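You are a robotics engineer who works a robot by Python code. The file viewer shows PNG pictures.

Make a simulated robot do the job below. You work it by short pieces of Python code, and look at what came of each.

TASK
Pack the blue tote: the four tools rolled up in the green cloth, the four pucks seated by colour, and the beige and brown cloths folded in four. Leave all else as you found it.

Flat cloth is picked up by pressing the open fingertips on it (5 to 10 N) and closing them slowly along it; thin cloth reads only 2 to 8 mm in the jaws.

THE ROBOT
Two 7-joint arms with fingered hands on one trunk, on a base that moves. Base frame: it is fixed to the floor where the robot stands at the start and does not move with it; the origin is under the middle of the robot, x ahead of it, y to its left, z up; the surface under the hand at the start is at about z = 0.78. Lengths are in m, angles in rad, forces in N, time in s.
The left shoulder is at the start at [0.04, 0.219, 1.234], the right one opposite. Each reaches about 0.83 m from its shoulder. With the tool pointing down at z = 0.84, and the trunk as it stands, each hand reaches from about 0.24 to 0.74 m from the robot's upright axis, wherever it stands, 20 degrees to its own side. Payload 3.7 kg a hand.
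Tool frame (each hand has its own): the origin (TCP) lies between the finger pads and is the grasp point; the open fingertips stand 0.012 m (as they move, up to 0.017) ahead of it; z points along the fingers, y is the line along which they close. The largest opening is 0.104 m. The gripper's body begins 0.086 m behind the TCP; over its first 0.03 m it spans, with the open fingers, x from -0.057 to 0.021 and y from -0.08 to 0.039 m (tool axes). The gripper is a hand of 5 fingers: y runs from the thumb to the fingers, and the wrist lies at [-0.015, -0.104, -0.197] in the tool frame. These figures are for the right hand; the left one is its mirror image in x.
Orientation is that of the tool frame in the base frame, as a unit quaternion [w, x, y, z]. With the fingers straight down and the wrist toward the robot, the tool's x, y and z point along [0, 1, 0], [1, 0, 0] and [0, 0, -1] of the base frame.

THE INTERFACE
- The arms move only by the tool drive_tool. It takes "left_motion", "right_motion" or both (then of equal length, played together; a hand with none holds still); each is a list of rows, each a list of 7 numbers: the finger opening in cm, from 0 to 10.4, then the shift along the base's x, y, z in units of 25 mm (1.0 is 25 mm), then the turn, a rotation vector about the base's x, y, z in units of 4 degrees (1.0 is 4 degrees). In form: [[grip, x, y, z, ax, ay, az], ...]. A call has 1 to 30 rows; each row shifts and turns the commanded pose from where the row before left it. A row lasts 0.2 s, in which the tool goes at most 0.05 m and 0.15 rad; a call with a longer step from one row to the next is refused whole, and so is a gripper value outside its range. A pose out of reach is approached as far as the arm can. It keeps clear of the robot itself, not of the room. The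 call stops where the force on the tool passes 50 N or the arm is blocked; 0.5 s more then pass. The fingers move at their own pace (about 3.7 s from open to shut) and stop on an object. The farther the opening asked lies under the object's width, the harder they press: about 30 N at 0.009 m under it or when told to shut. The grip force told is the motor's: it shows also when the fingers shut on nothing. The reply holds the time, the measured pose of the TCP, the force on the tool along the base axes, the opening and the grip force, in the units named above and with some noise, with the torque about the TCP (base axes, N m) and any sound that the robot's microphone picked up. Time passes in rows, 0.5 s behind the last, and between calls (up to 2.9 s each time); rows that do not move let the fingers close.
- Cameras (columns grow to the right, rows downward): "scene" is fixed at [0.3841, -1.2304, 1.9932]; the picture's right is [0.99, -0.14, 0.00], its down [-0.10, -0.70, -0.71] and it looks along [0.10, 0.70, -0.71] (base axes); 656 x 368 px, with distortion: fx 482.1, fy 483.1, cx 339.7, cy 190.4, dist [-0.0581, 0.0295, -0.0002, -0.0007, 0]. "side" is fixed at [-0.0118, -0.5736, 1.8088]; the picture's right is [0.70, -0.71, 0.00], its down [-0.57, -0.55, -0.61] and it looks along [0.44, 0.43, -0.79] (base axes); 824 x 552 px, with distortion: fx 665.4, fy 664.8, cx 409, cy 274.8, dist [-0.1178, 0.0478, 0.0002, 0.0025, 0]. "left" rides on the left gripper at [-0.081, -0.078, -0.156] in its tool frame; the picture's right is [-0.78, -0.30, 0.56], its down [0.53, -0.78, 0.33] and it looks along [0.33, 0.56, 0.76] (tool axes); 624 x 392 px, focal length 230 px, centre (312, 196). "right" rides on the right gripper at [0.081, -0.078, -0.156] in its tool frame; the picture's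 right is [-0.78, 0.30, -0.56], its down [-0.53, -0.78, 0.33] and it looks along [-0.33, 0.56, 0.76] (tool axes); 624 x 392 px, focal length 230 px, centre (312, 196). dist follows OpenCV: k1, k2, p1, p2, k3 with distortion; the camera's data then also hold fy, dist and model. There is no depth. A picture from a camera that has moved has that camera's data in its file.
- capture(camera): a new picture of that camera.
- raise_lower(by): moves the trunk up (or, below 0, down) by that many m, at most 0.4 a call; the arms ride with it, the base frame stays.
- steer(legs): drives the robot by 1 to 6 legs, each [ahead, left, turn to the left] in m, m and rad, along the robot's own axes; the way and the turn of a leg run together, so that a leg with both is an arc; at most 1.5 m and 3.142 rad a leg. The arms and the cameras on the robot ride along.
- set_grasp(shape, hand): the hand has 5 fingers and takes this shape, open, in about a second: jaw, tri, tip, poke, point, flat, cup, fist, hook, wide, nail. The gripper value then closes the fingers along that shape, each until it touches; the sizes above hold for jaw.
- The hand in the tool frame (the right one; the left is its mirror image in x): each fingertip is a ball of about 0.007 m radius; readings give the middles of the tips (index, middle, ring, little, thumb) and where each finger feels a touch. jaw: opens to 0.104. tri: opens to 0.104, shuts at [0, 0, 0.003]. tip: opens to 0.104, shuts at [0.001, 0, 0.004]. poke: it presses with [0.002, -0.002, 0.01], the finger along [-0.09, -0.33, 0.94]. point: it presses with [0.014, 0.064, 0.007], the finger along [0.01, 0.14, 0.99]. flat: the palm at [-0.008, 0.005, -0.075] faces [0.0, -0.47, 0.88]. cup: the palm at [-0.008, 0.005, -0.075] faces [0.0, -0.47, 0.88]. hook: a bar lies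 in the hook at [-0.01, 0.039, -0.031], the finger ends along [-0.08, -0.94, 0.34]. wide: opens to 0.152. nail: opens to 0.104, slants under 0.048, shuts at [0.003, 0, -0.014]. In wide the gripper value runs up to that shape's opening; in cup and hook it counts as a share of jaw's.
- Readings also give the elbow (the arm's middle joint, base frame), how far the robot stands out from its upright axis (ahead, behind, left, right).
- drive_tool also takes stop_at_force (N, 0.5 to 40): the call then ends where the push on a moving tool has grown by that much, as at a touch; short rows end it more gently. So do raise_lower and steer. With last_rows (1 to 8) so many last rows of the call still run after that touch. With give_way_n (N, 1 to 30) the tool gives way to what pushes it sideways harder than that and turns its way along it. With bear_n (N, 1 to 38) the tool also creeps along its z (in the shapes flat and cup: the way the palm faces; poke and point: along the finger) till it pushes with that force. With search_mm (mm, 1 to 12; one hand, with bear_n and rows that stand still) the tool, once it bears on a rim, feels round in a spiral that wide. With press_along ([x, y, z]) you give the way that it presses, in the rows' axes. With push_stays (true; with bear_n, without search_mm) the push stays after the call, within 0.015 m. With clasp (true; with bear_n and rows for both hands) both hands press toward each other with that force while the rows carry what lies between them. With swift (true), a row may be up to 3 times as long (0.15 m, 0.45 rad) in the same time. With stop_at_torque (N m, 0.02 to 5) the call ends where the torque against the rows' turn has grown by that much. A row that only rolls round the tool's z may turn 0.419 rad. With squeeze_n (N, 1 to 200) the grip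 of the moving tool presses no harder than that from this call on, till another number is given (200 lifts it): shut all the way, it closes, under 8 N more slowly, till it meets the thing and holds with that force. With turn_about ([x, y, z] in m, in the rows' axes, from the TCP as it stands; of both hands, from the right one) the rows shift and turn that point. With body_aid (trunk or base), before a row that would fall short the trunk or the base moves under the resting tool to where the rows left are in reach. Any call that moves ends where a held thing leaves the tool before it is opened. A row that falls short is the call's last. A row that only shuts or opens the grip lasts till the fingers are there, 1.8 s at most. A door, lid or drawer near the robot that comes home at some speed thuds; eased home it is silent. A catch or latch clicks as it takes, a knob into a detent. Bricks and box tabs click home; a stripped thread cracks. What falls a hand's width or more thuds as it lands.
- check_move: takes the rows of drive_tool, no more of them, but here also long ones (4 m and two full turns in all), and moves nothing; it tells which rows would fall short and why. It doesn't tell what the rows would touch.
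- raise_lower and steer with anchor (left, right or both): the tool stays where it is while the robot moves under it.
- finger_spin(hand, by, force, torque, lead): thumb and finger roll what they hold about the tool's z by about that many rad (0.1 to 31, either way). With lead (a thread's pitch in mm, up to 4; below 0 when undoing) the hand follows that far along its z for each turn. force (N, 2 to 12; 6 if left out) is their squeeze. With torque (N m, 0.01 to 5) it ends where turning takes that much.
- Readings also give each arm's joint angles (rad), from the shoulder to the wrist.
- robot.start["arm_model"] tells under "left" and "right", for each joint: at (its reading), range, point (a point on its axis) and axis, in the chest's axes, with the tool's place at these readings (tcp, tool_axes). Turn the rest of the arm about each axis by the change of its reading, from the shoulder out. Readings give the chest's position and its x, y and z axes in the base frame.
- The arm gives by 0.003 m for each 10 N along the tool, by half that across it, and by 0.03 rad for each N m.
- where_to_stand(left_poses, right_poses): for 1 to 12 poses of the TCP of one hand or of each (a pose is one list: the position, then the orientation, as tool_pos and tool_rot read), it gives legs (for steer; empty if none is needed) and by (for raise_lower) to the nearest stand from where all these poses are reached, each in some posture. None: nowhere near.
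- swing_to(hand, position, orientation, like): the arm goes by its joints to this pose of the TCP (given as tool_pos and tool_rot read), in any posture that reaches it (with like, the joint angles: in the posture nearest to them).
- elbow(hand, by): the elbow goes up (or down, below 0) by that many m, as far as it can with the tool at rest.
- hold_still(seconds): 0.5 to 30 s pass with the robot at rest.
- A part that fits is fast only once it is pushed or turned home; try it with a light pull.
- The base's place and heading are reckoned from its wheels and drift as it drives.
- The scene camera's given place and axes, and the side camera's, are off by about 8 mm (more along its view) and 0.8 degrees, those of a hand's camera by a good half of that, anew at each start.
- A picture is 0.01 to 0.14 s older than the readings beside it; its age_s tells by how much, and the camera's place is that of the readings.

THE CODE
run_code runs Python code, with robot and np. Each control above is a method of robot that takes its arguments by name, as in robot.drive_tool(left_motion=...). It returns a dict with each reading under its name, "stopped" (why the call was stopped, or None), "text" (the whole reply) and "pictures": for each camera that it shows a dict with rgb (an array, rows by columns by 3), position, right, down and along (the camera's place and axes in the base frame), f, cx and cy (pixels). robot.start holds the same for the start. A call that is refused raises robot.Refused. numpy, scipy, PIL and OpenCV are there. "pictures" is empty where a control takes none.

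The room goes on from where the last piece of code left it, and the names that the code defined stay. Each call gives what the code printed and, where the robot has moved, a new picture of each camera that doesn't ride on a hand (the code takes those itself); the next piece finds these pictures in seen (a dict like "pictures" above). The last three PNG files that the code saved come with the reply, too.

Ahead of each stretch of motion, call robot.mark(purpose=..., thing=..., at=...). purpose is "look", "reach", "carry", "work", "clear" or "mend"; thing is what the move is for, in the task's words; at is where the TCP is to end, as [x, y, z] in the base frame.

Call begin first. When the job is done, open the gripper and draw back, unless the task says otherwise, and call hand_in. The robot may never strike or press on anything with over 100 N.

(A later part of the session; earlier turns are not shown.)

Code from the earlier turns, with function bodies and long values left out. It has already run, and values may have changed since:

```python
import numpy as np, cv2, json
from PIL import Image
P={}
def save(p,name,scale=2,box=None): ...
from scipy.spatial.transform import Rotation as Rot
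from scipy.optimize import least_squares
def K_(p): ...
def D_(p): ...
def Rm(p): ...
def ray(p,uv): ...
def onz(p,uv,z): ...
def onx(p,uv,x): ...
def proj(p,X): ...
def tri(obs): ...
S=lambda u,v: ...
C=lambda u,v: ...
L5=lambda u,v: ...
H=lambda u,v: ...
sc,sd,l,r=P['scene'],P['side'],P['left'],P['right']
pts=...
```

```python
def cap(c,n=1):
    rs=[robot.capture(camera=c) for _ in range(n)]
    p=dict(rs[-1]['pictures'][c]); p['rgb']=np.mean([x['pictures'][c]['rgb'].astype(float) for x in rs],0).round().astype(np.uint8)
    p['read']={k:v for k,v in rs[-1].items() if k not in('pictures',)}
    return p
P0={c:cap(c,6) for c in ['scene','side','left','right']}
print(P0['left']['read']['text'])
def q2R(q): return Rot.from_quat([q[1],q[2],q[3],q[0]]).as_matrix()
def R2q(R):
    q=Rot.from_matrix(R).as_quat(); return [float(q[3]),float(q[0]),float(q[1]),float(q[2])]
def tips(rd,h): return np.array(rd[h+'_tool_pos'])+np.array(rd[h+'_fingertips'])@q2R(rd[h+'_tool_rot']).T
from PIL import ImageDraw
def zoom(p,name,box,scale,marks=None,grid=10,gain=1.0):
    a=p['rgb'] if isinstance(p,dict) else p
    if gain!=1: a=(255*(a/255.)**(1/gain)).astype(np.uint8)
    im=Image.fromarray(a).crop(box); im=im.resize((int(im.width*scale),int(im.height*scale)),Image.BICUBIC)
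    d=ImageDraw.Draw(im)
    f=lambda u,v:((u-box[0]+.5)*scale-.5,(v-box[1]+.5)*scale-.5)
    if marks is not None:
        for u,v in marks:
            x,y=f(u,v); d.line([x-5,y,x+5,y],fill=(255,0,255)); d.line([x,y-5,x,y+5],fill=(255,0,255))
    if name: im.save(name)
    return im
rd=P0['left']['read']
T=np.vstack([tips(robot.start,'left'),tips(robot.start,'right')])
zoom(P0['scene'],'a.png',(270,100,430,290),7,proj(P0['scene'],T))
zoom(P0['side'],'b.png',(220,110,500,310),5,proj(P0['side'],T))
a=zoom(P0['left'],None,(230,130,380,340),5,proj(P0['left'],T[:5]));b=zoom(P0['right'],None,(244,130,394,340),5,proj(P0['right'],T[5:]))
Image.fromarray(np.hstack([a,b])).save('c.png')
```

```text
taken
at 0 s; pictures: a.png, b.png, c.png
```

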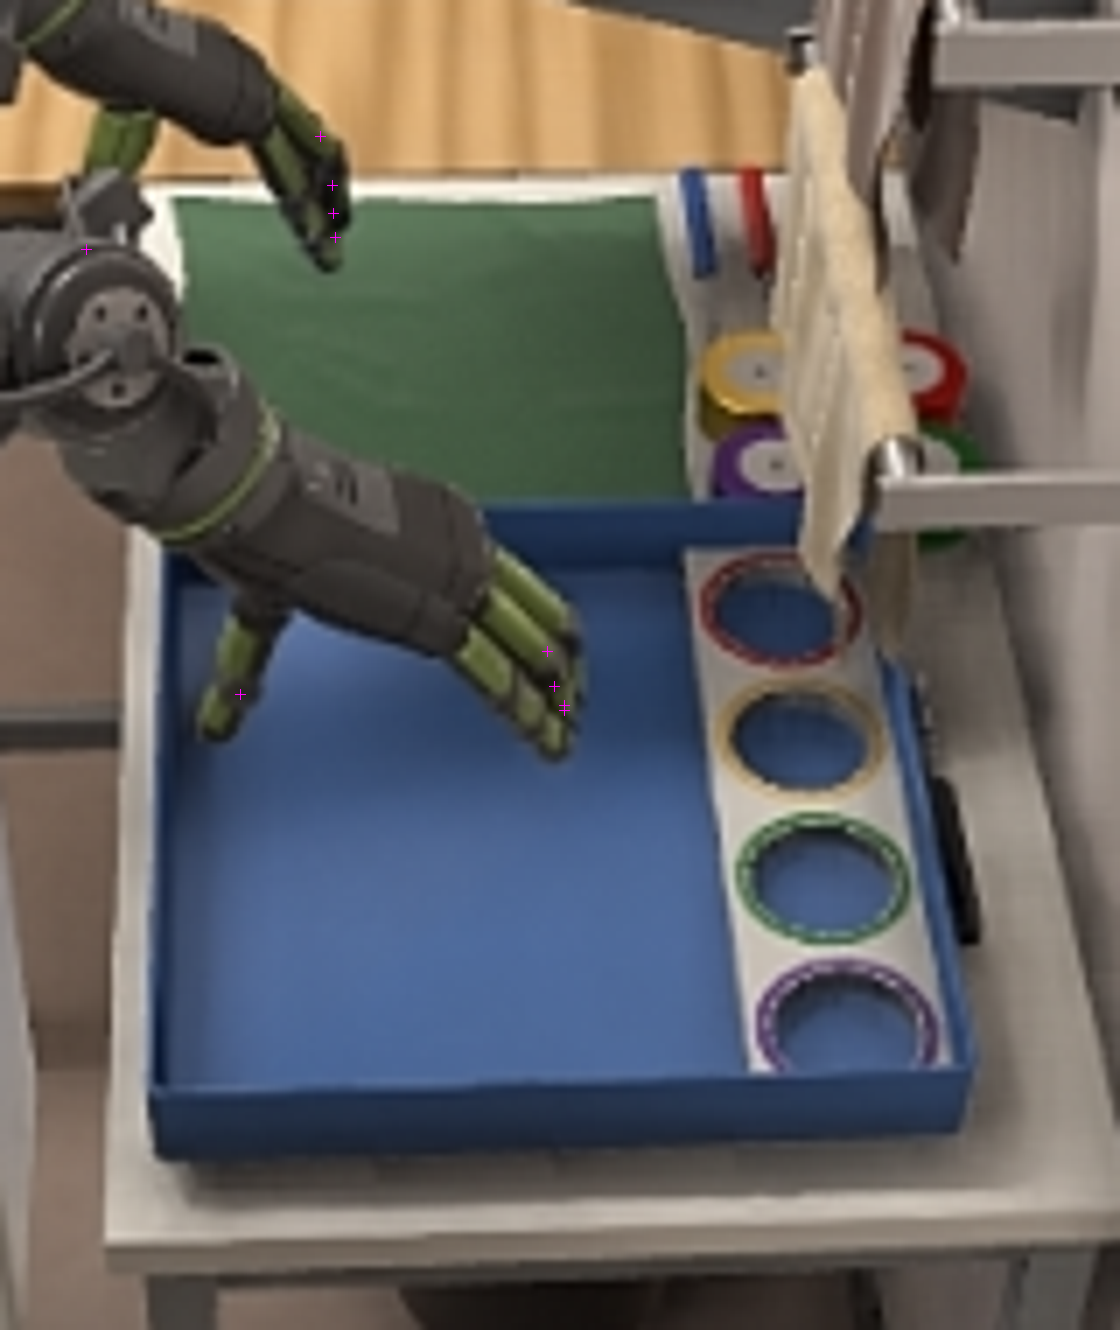

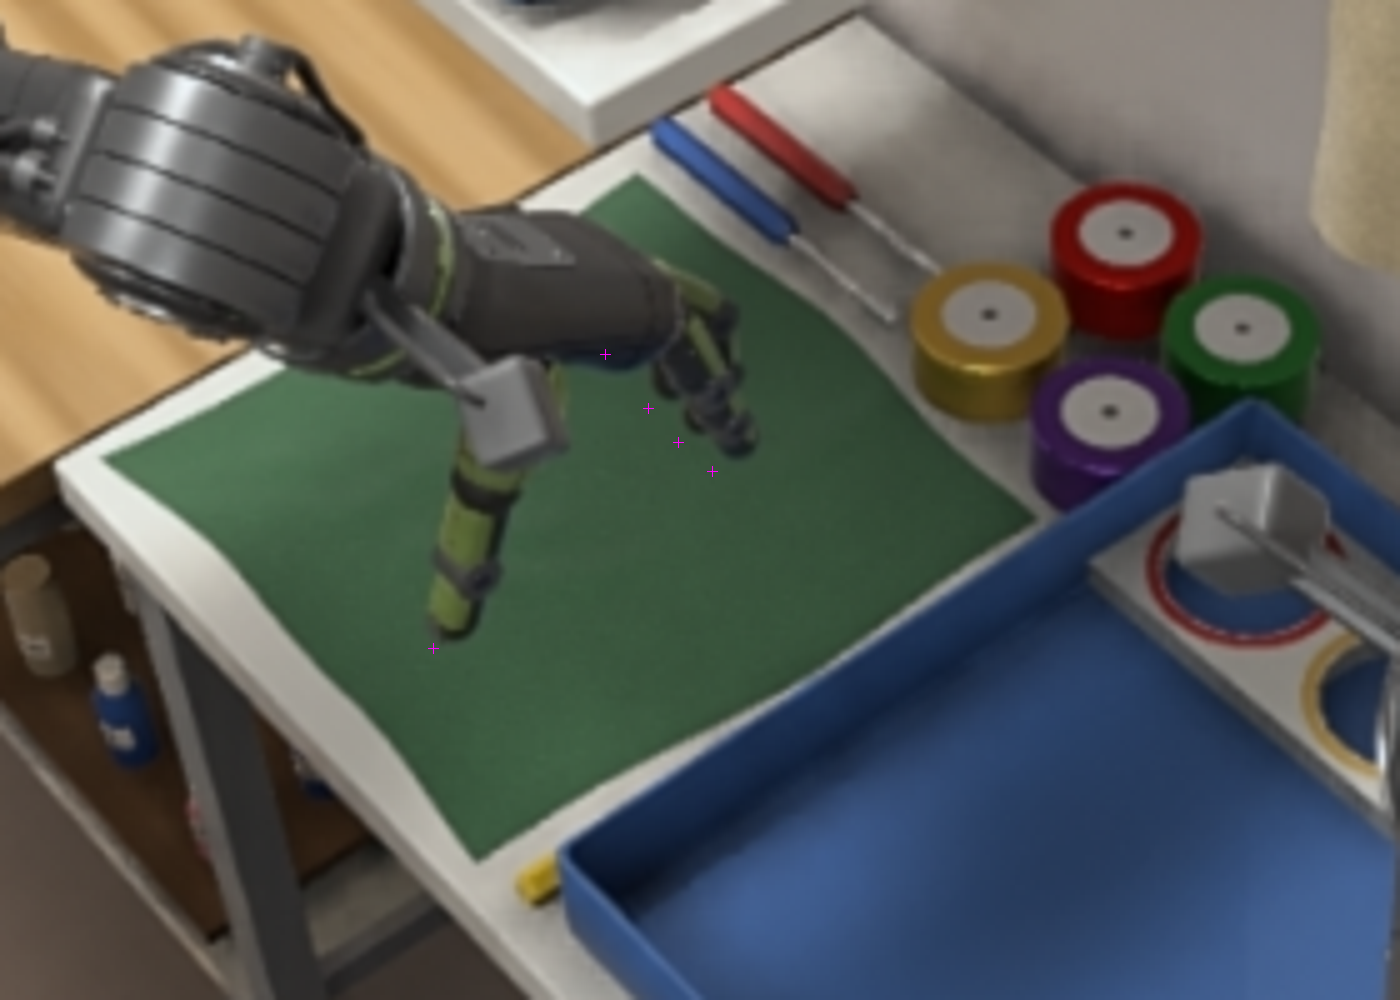

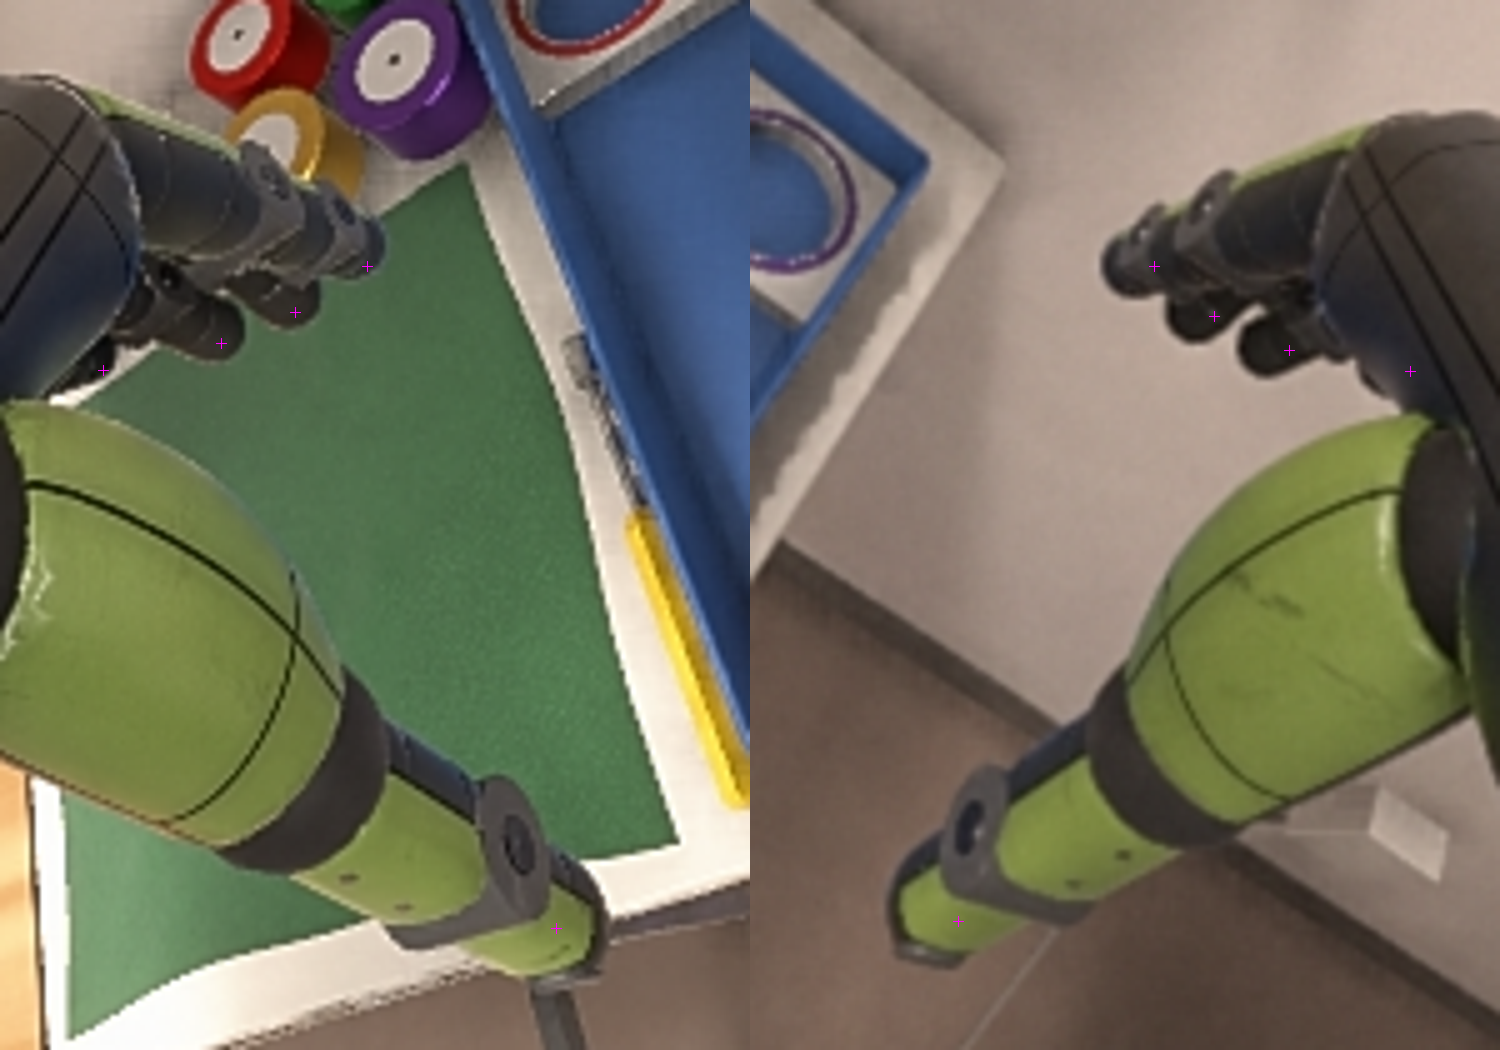

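```python
def Z(box,scale): return lambda u,v:(box[0]+(u+.5)/scale-.5,box[1]+(v+.5)/scale-.5)
A=Z((270,100),7);B=Z((220,110),5);CL=Z((230,130),5);CR=lambda u,v:Z((244,130),5)(u-750,v)
VIEWS={'sc':('scene',P0['scene']),'sd':('side',P0['side']),'l0':('left',P0['left']),'r0':('right',P0['right'])}
OBS={
'ypuck':[('sd',B(989,314)),('sc',A(760,371))],
'rpuck':[('sd',B(1126,232)),('sc',A(909,369)),('l0',CL(238,35))],
'gpuck':[('sd',B(1242,328)),('l0',L5(356,198)),('r0',H(242,42))],
'ppuck':[('sd',B(1110,411)),('sc',A(777,465)),('l0',CL(394,59)),('r0',H(170,66))],
'tote_FL':[('sd',B(1252,402)),('l0',L5(439,174)),('r0',H(253,78))],
'tote_NL':[('sd',B(564,851)),('l0',L5(762,1003))],
'tote_FR':[('sd',S(1228,900)),('sc',A(970,1070)),('r0',H(557,325))],
'tote_NR':[('sc',A(153,1092)),('r0',H(341,638))],
'table_FR':[('sd',S(1331,925)),('sc',C(1060,1316)),('r0',H(590,322))],
'table_NR':[('sc',A(105,1243)),('r0',H(366,684))],
'table_NL':[('sd',B(55,465)),('l0',L5(55,1345))],
'cl_NL':[('sd',B(100,458)),('l0',CL(69,1041)),('sc',A(171,197))],
'cl_NR':[('sd',B(478,862)),('l0',CL(680,842))],
'cl_FR':[('sd',B(1038,520)),('l0',CL(467,162))],
'cl_FL':[('sd',B(637,172)),('sc',A(657,196))],
'rring':[('sc',A(781,609)),('l0',L5(598,218)),('r0',H(261,159))],
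'yring':[('sc',A(801,737)),('l0',H(780,193)),('r0',H(347,224))],
'gring':[('sc',A(823,878)),('l0',H(875,127)),('r0',H(425,283))],
'pring':[('sc',A(847,1028)),('l0',H(987,50)),('r0',H(495,336))],
'shelf_NR':[('sd',B(591,108)),('sc',C(418,418))],
'beigebarR':[('sd',S(1262,555)),('sc',C(885,785))],
'beigeC':[('sd',S(1149,699)),('r0',H(570,217)),('sc',C(843,880))],
'blue_end':[('sd',B(660,125)),('sc',A(692,173))],
'red_end':[('sd',B(718,93)),('sc',A(752,172))],
'blue_neck':[('sd',B(790,238)),('sc',A(706,272))],
'red_neck':[('sd',B(850,203)),('sc',A(763,270))],
'yel_end':[('sd',B(525,890)),('l0',L5(745,1050))],
'plate_NL':[('sd',B(1090,562)),('l0',CL(536,103)),('r0',H(175,146)),('sc',A(685,550))],
}
T0={h:tips(robot.start,h) for h in('left','right')}
# known points: (view,uv,X,hand,sigma px)
KN=[('sd',B(735,438),T0['left'][0],'left',1.0),('sd',B(452,618),T0['left'][4],'left',1.0),('sc',A(328,255),T0['left'][0],'left',1.0),
('sc',A(215,725),T0['right'][4],'right',1.0),('sc',A(552,745),T0['right'][3],'right',1.0),
('l0',CL(356,248),T0['left'][0],None,1.0),('l0',CL(290,297),T0['left'][1],None,1.0),('l0',CL(213,329),T0['left'][2],None,1.0),('l0',CL(560,928),T0['left'][4],None,1.5),
('r0',CR(1133,266),T0['right'][0],None,1.0),('r0',CR(1198,313),T0['right'][1],None,1.0),('r0',CR(1269,347),T0['right'][2],None,1.0),('r0',CR(935,918),T0['right'][4],None,1.5)]
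PLANES={'table':(['table_FR','table_NR','table_NL','cl_NL','cl_NR','cl_FR','cl_FL'],0.78,0.01),'rim':(['tote_FL','tote_NL','tote_FR','tote_NR'],0.83,0.1),'ring':(['rring','yring','gring','pring','plate_NL'],0.8,0.1),'puck':(['ypuck','rpuck','gpuck','ppuck'],0.82,0.1)}
CAMS=['scene','side','left','right']
CORR={c:np.zeros(6) for c in CAMS}
def corr(p,c,x=None,dv=None):
    x=CORR[c] if x is None else x
    R=Rm(p); q=dict(p); q['position']=np.array(p['position'])+R@x[:3]+(0 if dv is None else dv)
    R2=R@Rot.from_rotvec(x[3:]).as_matrix(); q['right'],q['down'],q['along']=R2.T; return q
def bundle():
    names=list(OBS); hv=[v for v in VIEWS if VIEWS[v][0] in('left','right')]; pl=list(PLANES)
    X0=[tri([(corr(VIEWS[v][1],VIEWS[v][0]),uv) for v,uv in OBS[n]])[0] for n in names]
    x0=np.concatenate([np.concatenate([CORR[c] for c in CAMS]),np.zeros(3*len(hv)),[PLANES[k][1] for k in pl],np.ravel(X0)])
    def un(x):
        cc=dict(zip(CAMS,x[:24].reshape(4,6))); i=24+3*len(hv); dv=dict(zip(hv,x[24:i].reshape(-1,3))); pz=dict(zip(pl,x[i:i+len(pl)])); X=dict(zip(names,x[i+len(pl):].reshape(-1,3))); return cc,dv,pz,X
    def res(x,verbose=False):
        cc,dv,pz,X=un(x); V={v:corr(p,c,cc[c],dv.get(v)) for v,(c,p) in VIEWS.items()}; o=[]
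        for n in names:
            for v,uv in OBS[n]:
                e=proj(V[v],X[n])[0]-uv; o+=list(e/0.5)
                if verbose and np.abs(e).max()>0.9: print(n,v,e)
        for v,uv,Xk,h,s in KN:
            d=dv[v] if h is None else dv[h[0]+'0'] if h in('left','right') else dv[h]
            e=proj(V[v],Xk+d)[0]-uv; o+=list(e/s)
            if verbose: print('kn',v,e)
        for c in CAMS:
            k=1 if c in('scene','side') else .55
            o+=list(cc[c][:3]/(np.array([.006,.006,.012])*k))+list(cc[c][3:]/(.01*k))
        for v in hv: o+=list(dv[v]/.0025)
        for k in pl:
            o.append((pz[k]-PLANES[k][1])/PLANES[k][2]); o+=[(X[n][2]-pz[k])/.001 for n in PLANES[k][0]]
        return np.array(o)
    s=least_squares(res,x0,loss='soft_l1',f_scale=2,x_scale=0.01); cc,dv,pz,X=un(s.x); res(s.x,True)
    CORR.update(cc); print('cost',s.cost,cc,dv,pz); return X
X=bundle()
for k in X: print(k,X[k])
```

```text
tote_FR sd [-0.1471  1.1544]
table_FR sc [ 0.7997 -0.9594]
table_FR r0 [-0.4072  0.9653]
beigeC sc [-0.3547  7.8405]
kn sd [0.146 0.95 ]
kn sd [0.5919 0.1444]
kn sc [-0.3514  0.3373]
kn sc [ 0.3568 -1.3796]
kn sc [-0.3829 -1.6154]
kn l0 [0.7124 0.3433]
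kn l0 [-0.7381  0.1353]
kn l0 [-0.5811  0.1581]
kn l0 [-0.5428 -0.2648]
kn r0 [0.583  0.5275]
kn r0 [-0.3376  0.9451]
kn r0 [0.1773 0.6815]
kn r0 [ 0.1227 -2.7544]
cost 64.6635736925416 {'scene': array([-0.0017,  0.004 ,  0.0266,  0.0112,  0.0063, -0.0214]), 'side': array([-0.0064, -0.0007,  0.0052, -0.0082,  0.0003, -0.0083]), 'left': array([-0.0004,  0.0025,  0.0052, -0.0014,  0.0073,  0.0023]), 'right': array([ 0.0062,  0.0001, -0.005 ,  0.0011, -0.013 ,  0.0036])} {'l0': array([ 0.0005, -0.001 ,  0.0004]), 'r0': array([ 0.0003, -0.    ,  0.0008])} {'table': np.float64(0.7785384822443339), 'rim': np.float64(0.8278457341387621), 'ring': np.float64(0.798037140812643), 'puck': np.float64(0.8131229641657551)}
ypuck [0.7283 0.139  0.8133]
rpuck [0.8076 0.1334 0.813 ]
gpuck [0.7998 0.0588 0.8129]
ppuck [0.7235 0.0643 0.8134]
tote_FL [0.7575 0.0168 0.8277]
tote_NL [0.4067 0.0428 0.8279]
tote_FR [ 0.7283 -0.3453  0.8279]
tote_NR [ 0.3777 -0.3192  0.8279]
table_FR [ 0.7988 -0.3912  0.7787]
table_NR [ 0.3535 -0.3595  0.7786]
table_NL [0.4094 0.3826 0.7785]
cl_NL [0.4255 0.3716 0.7784]
cl_NR [0.4013 0.093  0.7785]
cl_FR [0.6816 0.064  0.7785]
cl_FL [0.7072 0.3427 0.7785]
rring [ 0.7069 -0.0264  0.7982]
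yring [ 0.6997 -0.1157  0.7979]
gring [ 0.6929 -0.2062  0.7981]
pring [ 0.686  -0.2958  0.7982]
shelf_NR [0.4508 0.0384 1.1567]
beigebarR [ 0.664  -0.3152  1.1483]
beigeC [ 0.6592 -0.2848  1.024 ]
blue_end [0.7288 0.3501 0.7886]
red_end [0.7644 0.3495 0.7867]
blue_neck [0.7188 0.2525 0.7898]
red_neck [0.7502 0.2466 0.794 ]
yel_end [0.4038 0.0668 0.7832]
plate_NL [0.6673 0.0202 0.7977]
at 0 s; pictures: none, as the robot has not moved
```

```python
del OBS['beigeC'][2]
X=bundle()
def cc(c,n=3): 
    p=cap(c,n); q=corr(p,c); q['raw']=p; return q
V={v:corr(p,c) for v,(c,p) in VIEWS.items()}
def ortho(p,z,xr,yr,res=0.001,name=None,marks=None,grid=0.05,gain=1.0):
    # picture: up = +x, left = +y
    xs=np.arange(xr[1],xr[0],-res); ys=np.arange(yr[1],yr[0],-res)
    G=np.stack(np.meshgrid(xs,ys,indexing='ij'),-1); G=np.concatenate([G,np.full(G.shape[:2]+(1,),z)],-1).reshape(-1,3)
    c=(G-p['position'])@Rm(p); a=c[:,0]/c[:,2]; b=c[:,1]/c[:,2]; k=D_(p); r2=a*a+b*b; rad=1+k[0]*r2+k[1]*r2*r2
    u=p['f']*(a*rad+2*k[2]*a*b+k[3]*(r2+2*a*a))+p['cx']; v=p.get('fy',p['f'])*(b*rad+k[2]*(r2+2*b*b)+2*k[3]*a*b)+p['cy']
    u[c[:,2]<0.01]=-99
    im=cv2.remap(p['rgb'],u.reshape(len(xs),len(ys)).astype(np.float32),v.reshape(len(xs),len(ys)).astype(np.float32),cv2.INTER_CUBIC)
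    if gain!=1: im=(255*(im/255.)**(1/gain)).astype(np.uint8)
    im=Image.fromarray(im); d=ImageDraw.Draw(im,'RGBA')
    if grid:
        for x in np.arange(np.ceil(xr[0]/grid-1e-6)*grid,xr[1],grid):
            d.line([0,(xr[1]-x)/res,im.width,(xr[1]-x)/res],fill=(255,255,0,70)); d.text((2,(xr[1]-x)/res-11),'%.2f'%x,fill=(255,0,0))
        for y in np.arange(np.ceil(yr[0]/grid-1e-6)*grid,yr[1],grid):
            d.line([(yr[1]-y)/res,0,(yr[1]-y)/res,im.height],fill=(255,255,0,70)); d.text(((yr[1]-y)/res+2,2),'%.2f'%y,fill=(255,0,0))
    for m in (marks if marks is not None else []):
        x,y=(yr[1]-m[1])/res,(xr[1]-m[0])/res; d.line([x-5,y,x+5,y],fill=(255,0,255)); d.line([x,y-5,x,y+5],fill=(255,0,255))
    if name: im.save(name)
    return im
ortho(V['sd'],0.785,(0.2,0.95),(-0.45,0.8),0.001,'a.png');ortho(V['sc'],0.785,(0.1,0.95),(-0.45,1.1),0.001,'b.png');ortho(V['l0'],0.785,(0.35,0.9),(-0.15,0.45),0.0006,'c.png')
sc,sd,l,r=V['sc'],V['sd'],V['l0'],V['r0']
C2=Z((0,0),2.5)
for k,v in {'shelf_NL':[(sd,S(70,104)),(sc,C(420,155))],'beigebarL':[(sd,S(838,270)),(sc,C(825,482))],'brownbarR':[(sd,S(1385,203)),(sc,C(928,463))],
 'brownC':[(sd,S(1228,419)),(sc,C(872,660))],'wallplate':[(sd,S(1447,430)),(sc,C(1160,803))],'box_FL':[(sd,S(851,964)),(sc,C(217,812))],'bracket':[(sd,S(635,307)),(sc,C(620,443))],
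 'beige_backC':[(sd,S(1188,676)),(r,H(590,202))],'beige_topR':[(sd,S(1245,515)),(r,H(713,64))],'shelf_under':[(sd,S(415,417)),(sc,C(418,441))]}.items(): print(k,*tri(v))
zb=tri([(sd,S(851,964)),(sc,C(217,812))])[0][2]
for uv in [(650,522),(272,538),(305,445)]: print('box',onz(sc,C2(*uv),zb))
for uv in [(576,317),(617,87),(950,312)]: print('wood',onz(sc,C2(*uv),0.7785))
```

```text
tote_FR sd [-0.326   0.9582]
table_FR r0 [-0.3315  1.0138]
beigebarR sc [-0.4014  1.0765]
kn sd [-0.0464  0.9454]
kn sd [0.5114 0.0789]
kn sc [-0.2963  0.5076]
kn sc [ 0.2163 -1.1293]
kn sc [-0.6974 -1.3378]
kn l0 [0.7235 0.3208]
kn l0 [-0.7167  0.1147]
kn l0 [-0.5508  0.1415]
kn l0 [-0.5322 -0.279 ]
kn r0 [0.5678 0.4449]
kn r0 [-0.3511  0.8562]
kn r0 [0.1665 0.5767]
kn r0 [ 0.404  -2.7408]
cost 34.82322913616998 {'scene': array([-0.0023,  0.0014,  0.0227,  0.0095,  0.0069, -0.0216]), 'side': array([-0.0031, -0.0002,  0.0026, -0.0079, -0.002 , -0.0077]), 'left': array([-0.0003,  0.0023,  0.0052, -0.0024,  0.0067,  0.0028]), 'right': array([ 0.0058,  0.0003, -0.0049,  0.0018, -0.0111,  0.0049])} {'l0': array([ 0.0009, -0.0012,  0.0005]), 'r0': array([-0.0002,  0.0004,  0.0004])} {'table': np.float64(0.7774133253485809), 'rim': np.float64(0.827056936293907), 'ring': np.float64(0.7974466165743395), 'puck': np.float64(0.8124240714295131)}
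shelf_NL [0.4769 0.37   1.1606] [0.0014, 0.0014]
beigebarL [ 0.6906 -0.0315  1.1419] [0.0002, 0.0002]
brownbarR [ 0.6635 -0.3174  1.3483] [0.0023, 0.0023]
brownC [ 0.6598 -0.2834  1.2111] [0.0019, 0.0019]
wallplate [ 0.8091 -0.3341  1.145 ] [0.002, 0.002]
box_FL [ 0.3274 -0.3486  1.1971] [0.001, 0.001]
bracket [0.5714 0.0035 1.1585] [0.0037, 0.0037]
beige_backC [ 0.6908 -0.2911  1.0199] [0.0005, 0.0005]
beige_topR [ 0.6786 -0.2979  1.1504] [0.0007, 0.0007]
shelf_under [0.4504 0.0378 1.1421] [0.001, 0.001]
box [ 0.3177 -0.4691  1.1971]
box [-0.0114 -0.4528  1.1971]
box [-0.0053 -0.3339  1.1971]
wood [0.167  0.4053 0.7785]
wood [0.2246 1.2053 0.7785]
wood [0.7781 0.3558 0.7785]
at 0 s; pictures: a.png, b.png, c.png
```

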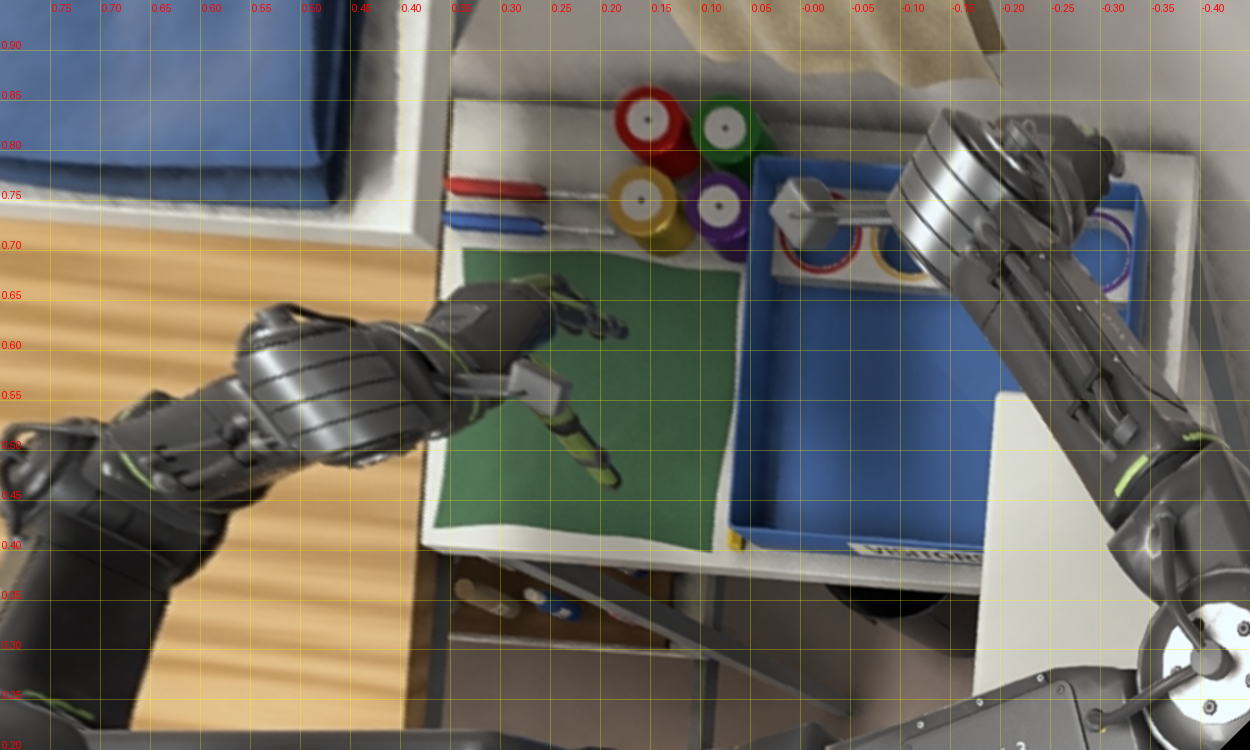

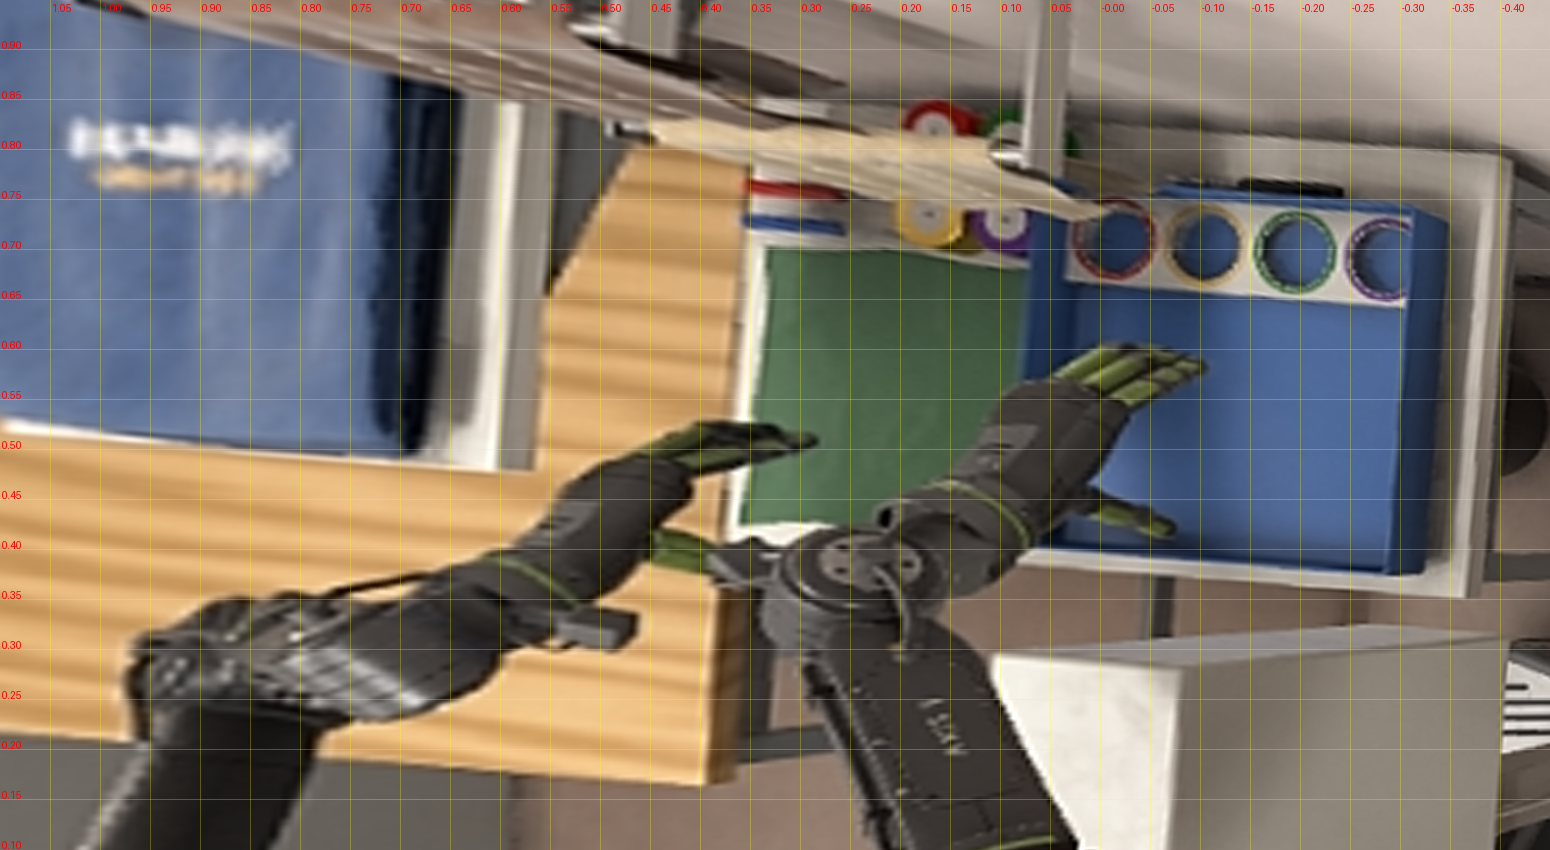

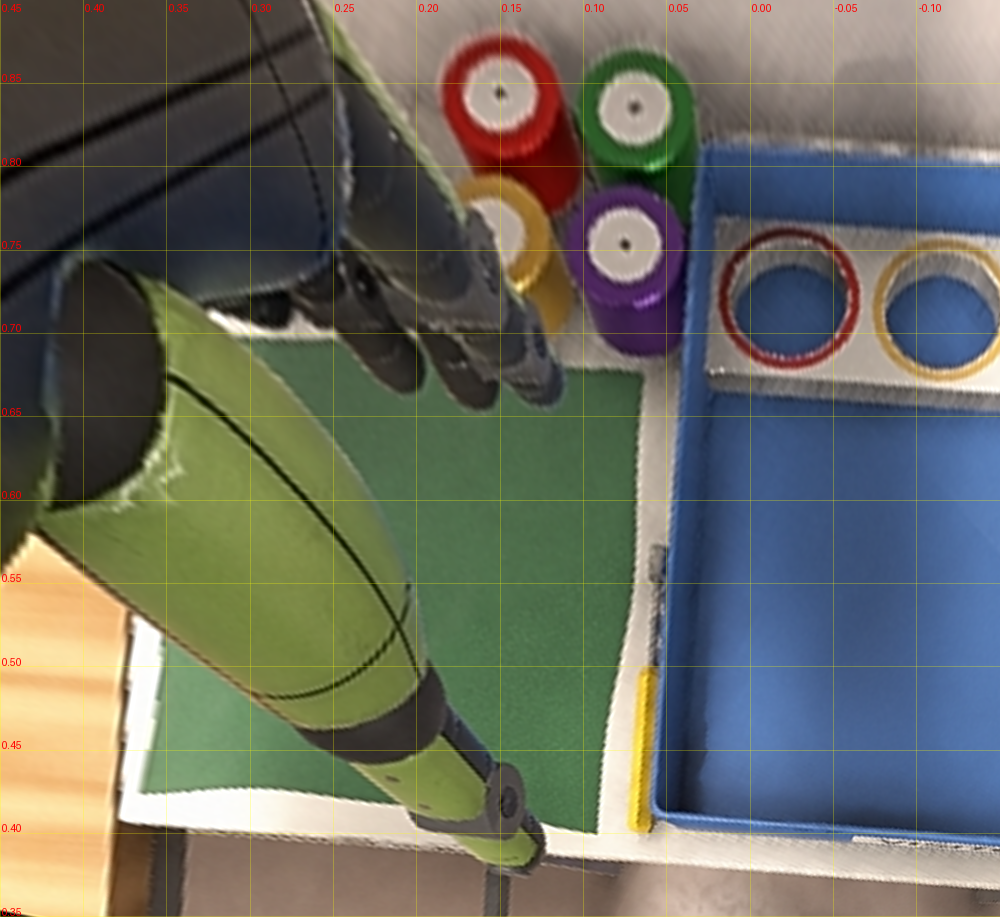

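```python
print(robot.start['arm_model']['right'])
print([m for m in dir(robot) if not m.startswith('_')])
r=robot.check_move(left_motion=[[10.4,4,4,-2,0,0,0],[10.4,10,0,-5,0,0,0]]); print({k:v for k,v in r.items() if k!='pictures'})
r=robot.where_to_stand(left_poses=[[0.808,0.133,0.795,0,.7071,.7071,0],[0.42,0.33,0.785,0,.7071,.7071,0]],right_poses=[[0.765,-0.19,0.785,0,.7071,.7071,0],[0.42,0.11,0.785,0,.7071,.7071,0]]); print(r)
zoom(P0['scene'],'a.png',(0,120,330,368),5,gain=1.4)
zoom(P0['side'],'b.png',(0,200,560,552),3,gain=1.5)
zoom(P0['side'],'c.png',(460,0,760,250),5)
```

```text
{'at': [-0.50388, 1.91096, 0.514, 2.01812, 1.38736, -0.917, 0.77144], 'range': [[-1.15192, 2.96706], [-0.40143, 2.56563], [-2.56563, 2.56563], [0.03491, 2.51327], [-2.86234, 2.86234], [-2.00713, 2.00713], [-3.00197, 3.00197]], 'point': [[0.0374, -0.1487, 0.0009], [0.0374, -0.2173, 0.001], [0.0526, -0.3069, 0.029], [0.108, -0.5129, 0.094], [0.1963, -0.4764, 0.0862], [0.3595, -0.3658, 0.0586], [0.393, -0.3659, 0.015]], 'axis': [[0.0, -1.0, 0.0015], [-0.8768, 0.0007, 0.4809], [0.1605, -0.9422, 0.294], [-0.0362, 0.292, 0.9557], [0.8199, 0.5555, -0.1387], [0.5552, -0.7122, 0.4295], [0.6096, -0.0028, -0.7927]], 'slides': [False, False, False, False, False, False, False], 'tcp': [0.4658, -0.3516, -0.1377], 'tool_axes': [[-0.0036, 1.0, -0.0063], [0.9999, 0.0036, 0.0098], [0.0098, -0.0062, -0.9999]]}
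['Refused', 'start']
{'stopped': None, 'text': 'left hand would fall short: row 2 (row 2: the arm is stretched; short by 0.059 m and 0.0 rad; no clear posture reaches the last pose from here; it does with the base 0.1 m ahead and 0.0 to the left and the trunk moved by -0.15; with body_aid the robot looks for a place from which the rows are in reach)\nleft fingertips at the last pose, as now bent (base frame): [[0.835, 0.126, 0.825], [0.836, 0.143, 0.824], [0.837, 0.16, 0.828], [0.833, 0.175, 0.847], [0.718, 0.131, 0.826]]', 'left hand would fall short': 'row 2 (row 2: the arm is stretched; short by 0.059 m and 0.0 rad; no clear posture reaches the last pose from here; it does with the base 0.1 m ahead and 0.0 to the left and the trunk moved by -0.15; with body_aid the robot looks for a place from which the rows are in reach)', 'left fingertips at the last pose, as now bent (base frame)': [[0.835, 0.126, 0.825], [0.836, 0.143, 0.824], [0.837, 0.16, 0.828], [0.833, 0.175, 0.847], [0.718, 0.131, 0.826]]}
{'stopped': None, 'text': 'legs: [[0.225, 0.0, 0.0]]\nby: 0.0', 'legs': [[0.225, 0.0, 0.0]], 'by': 0.0, 'pictures': {}}
at 0 s; pictures: scene, side, a.png, b.png, c.png
```

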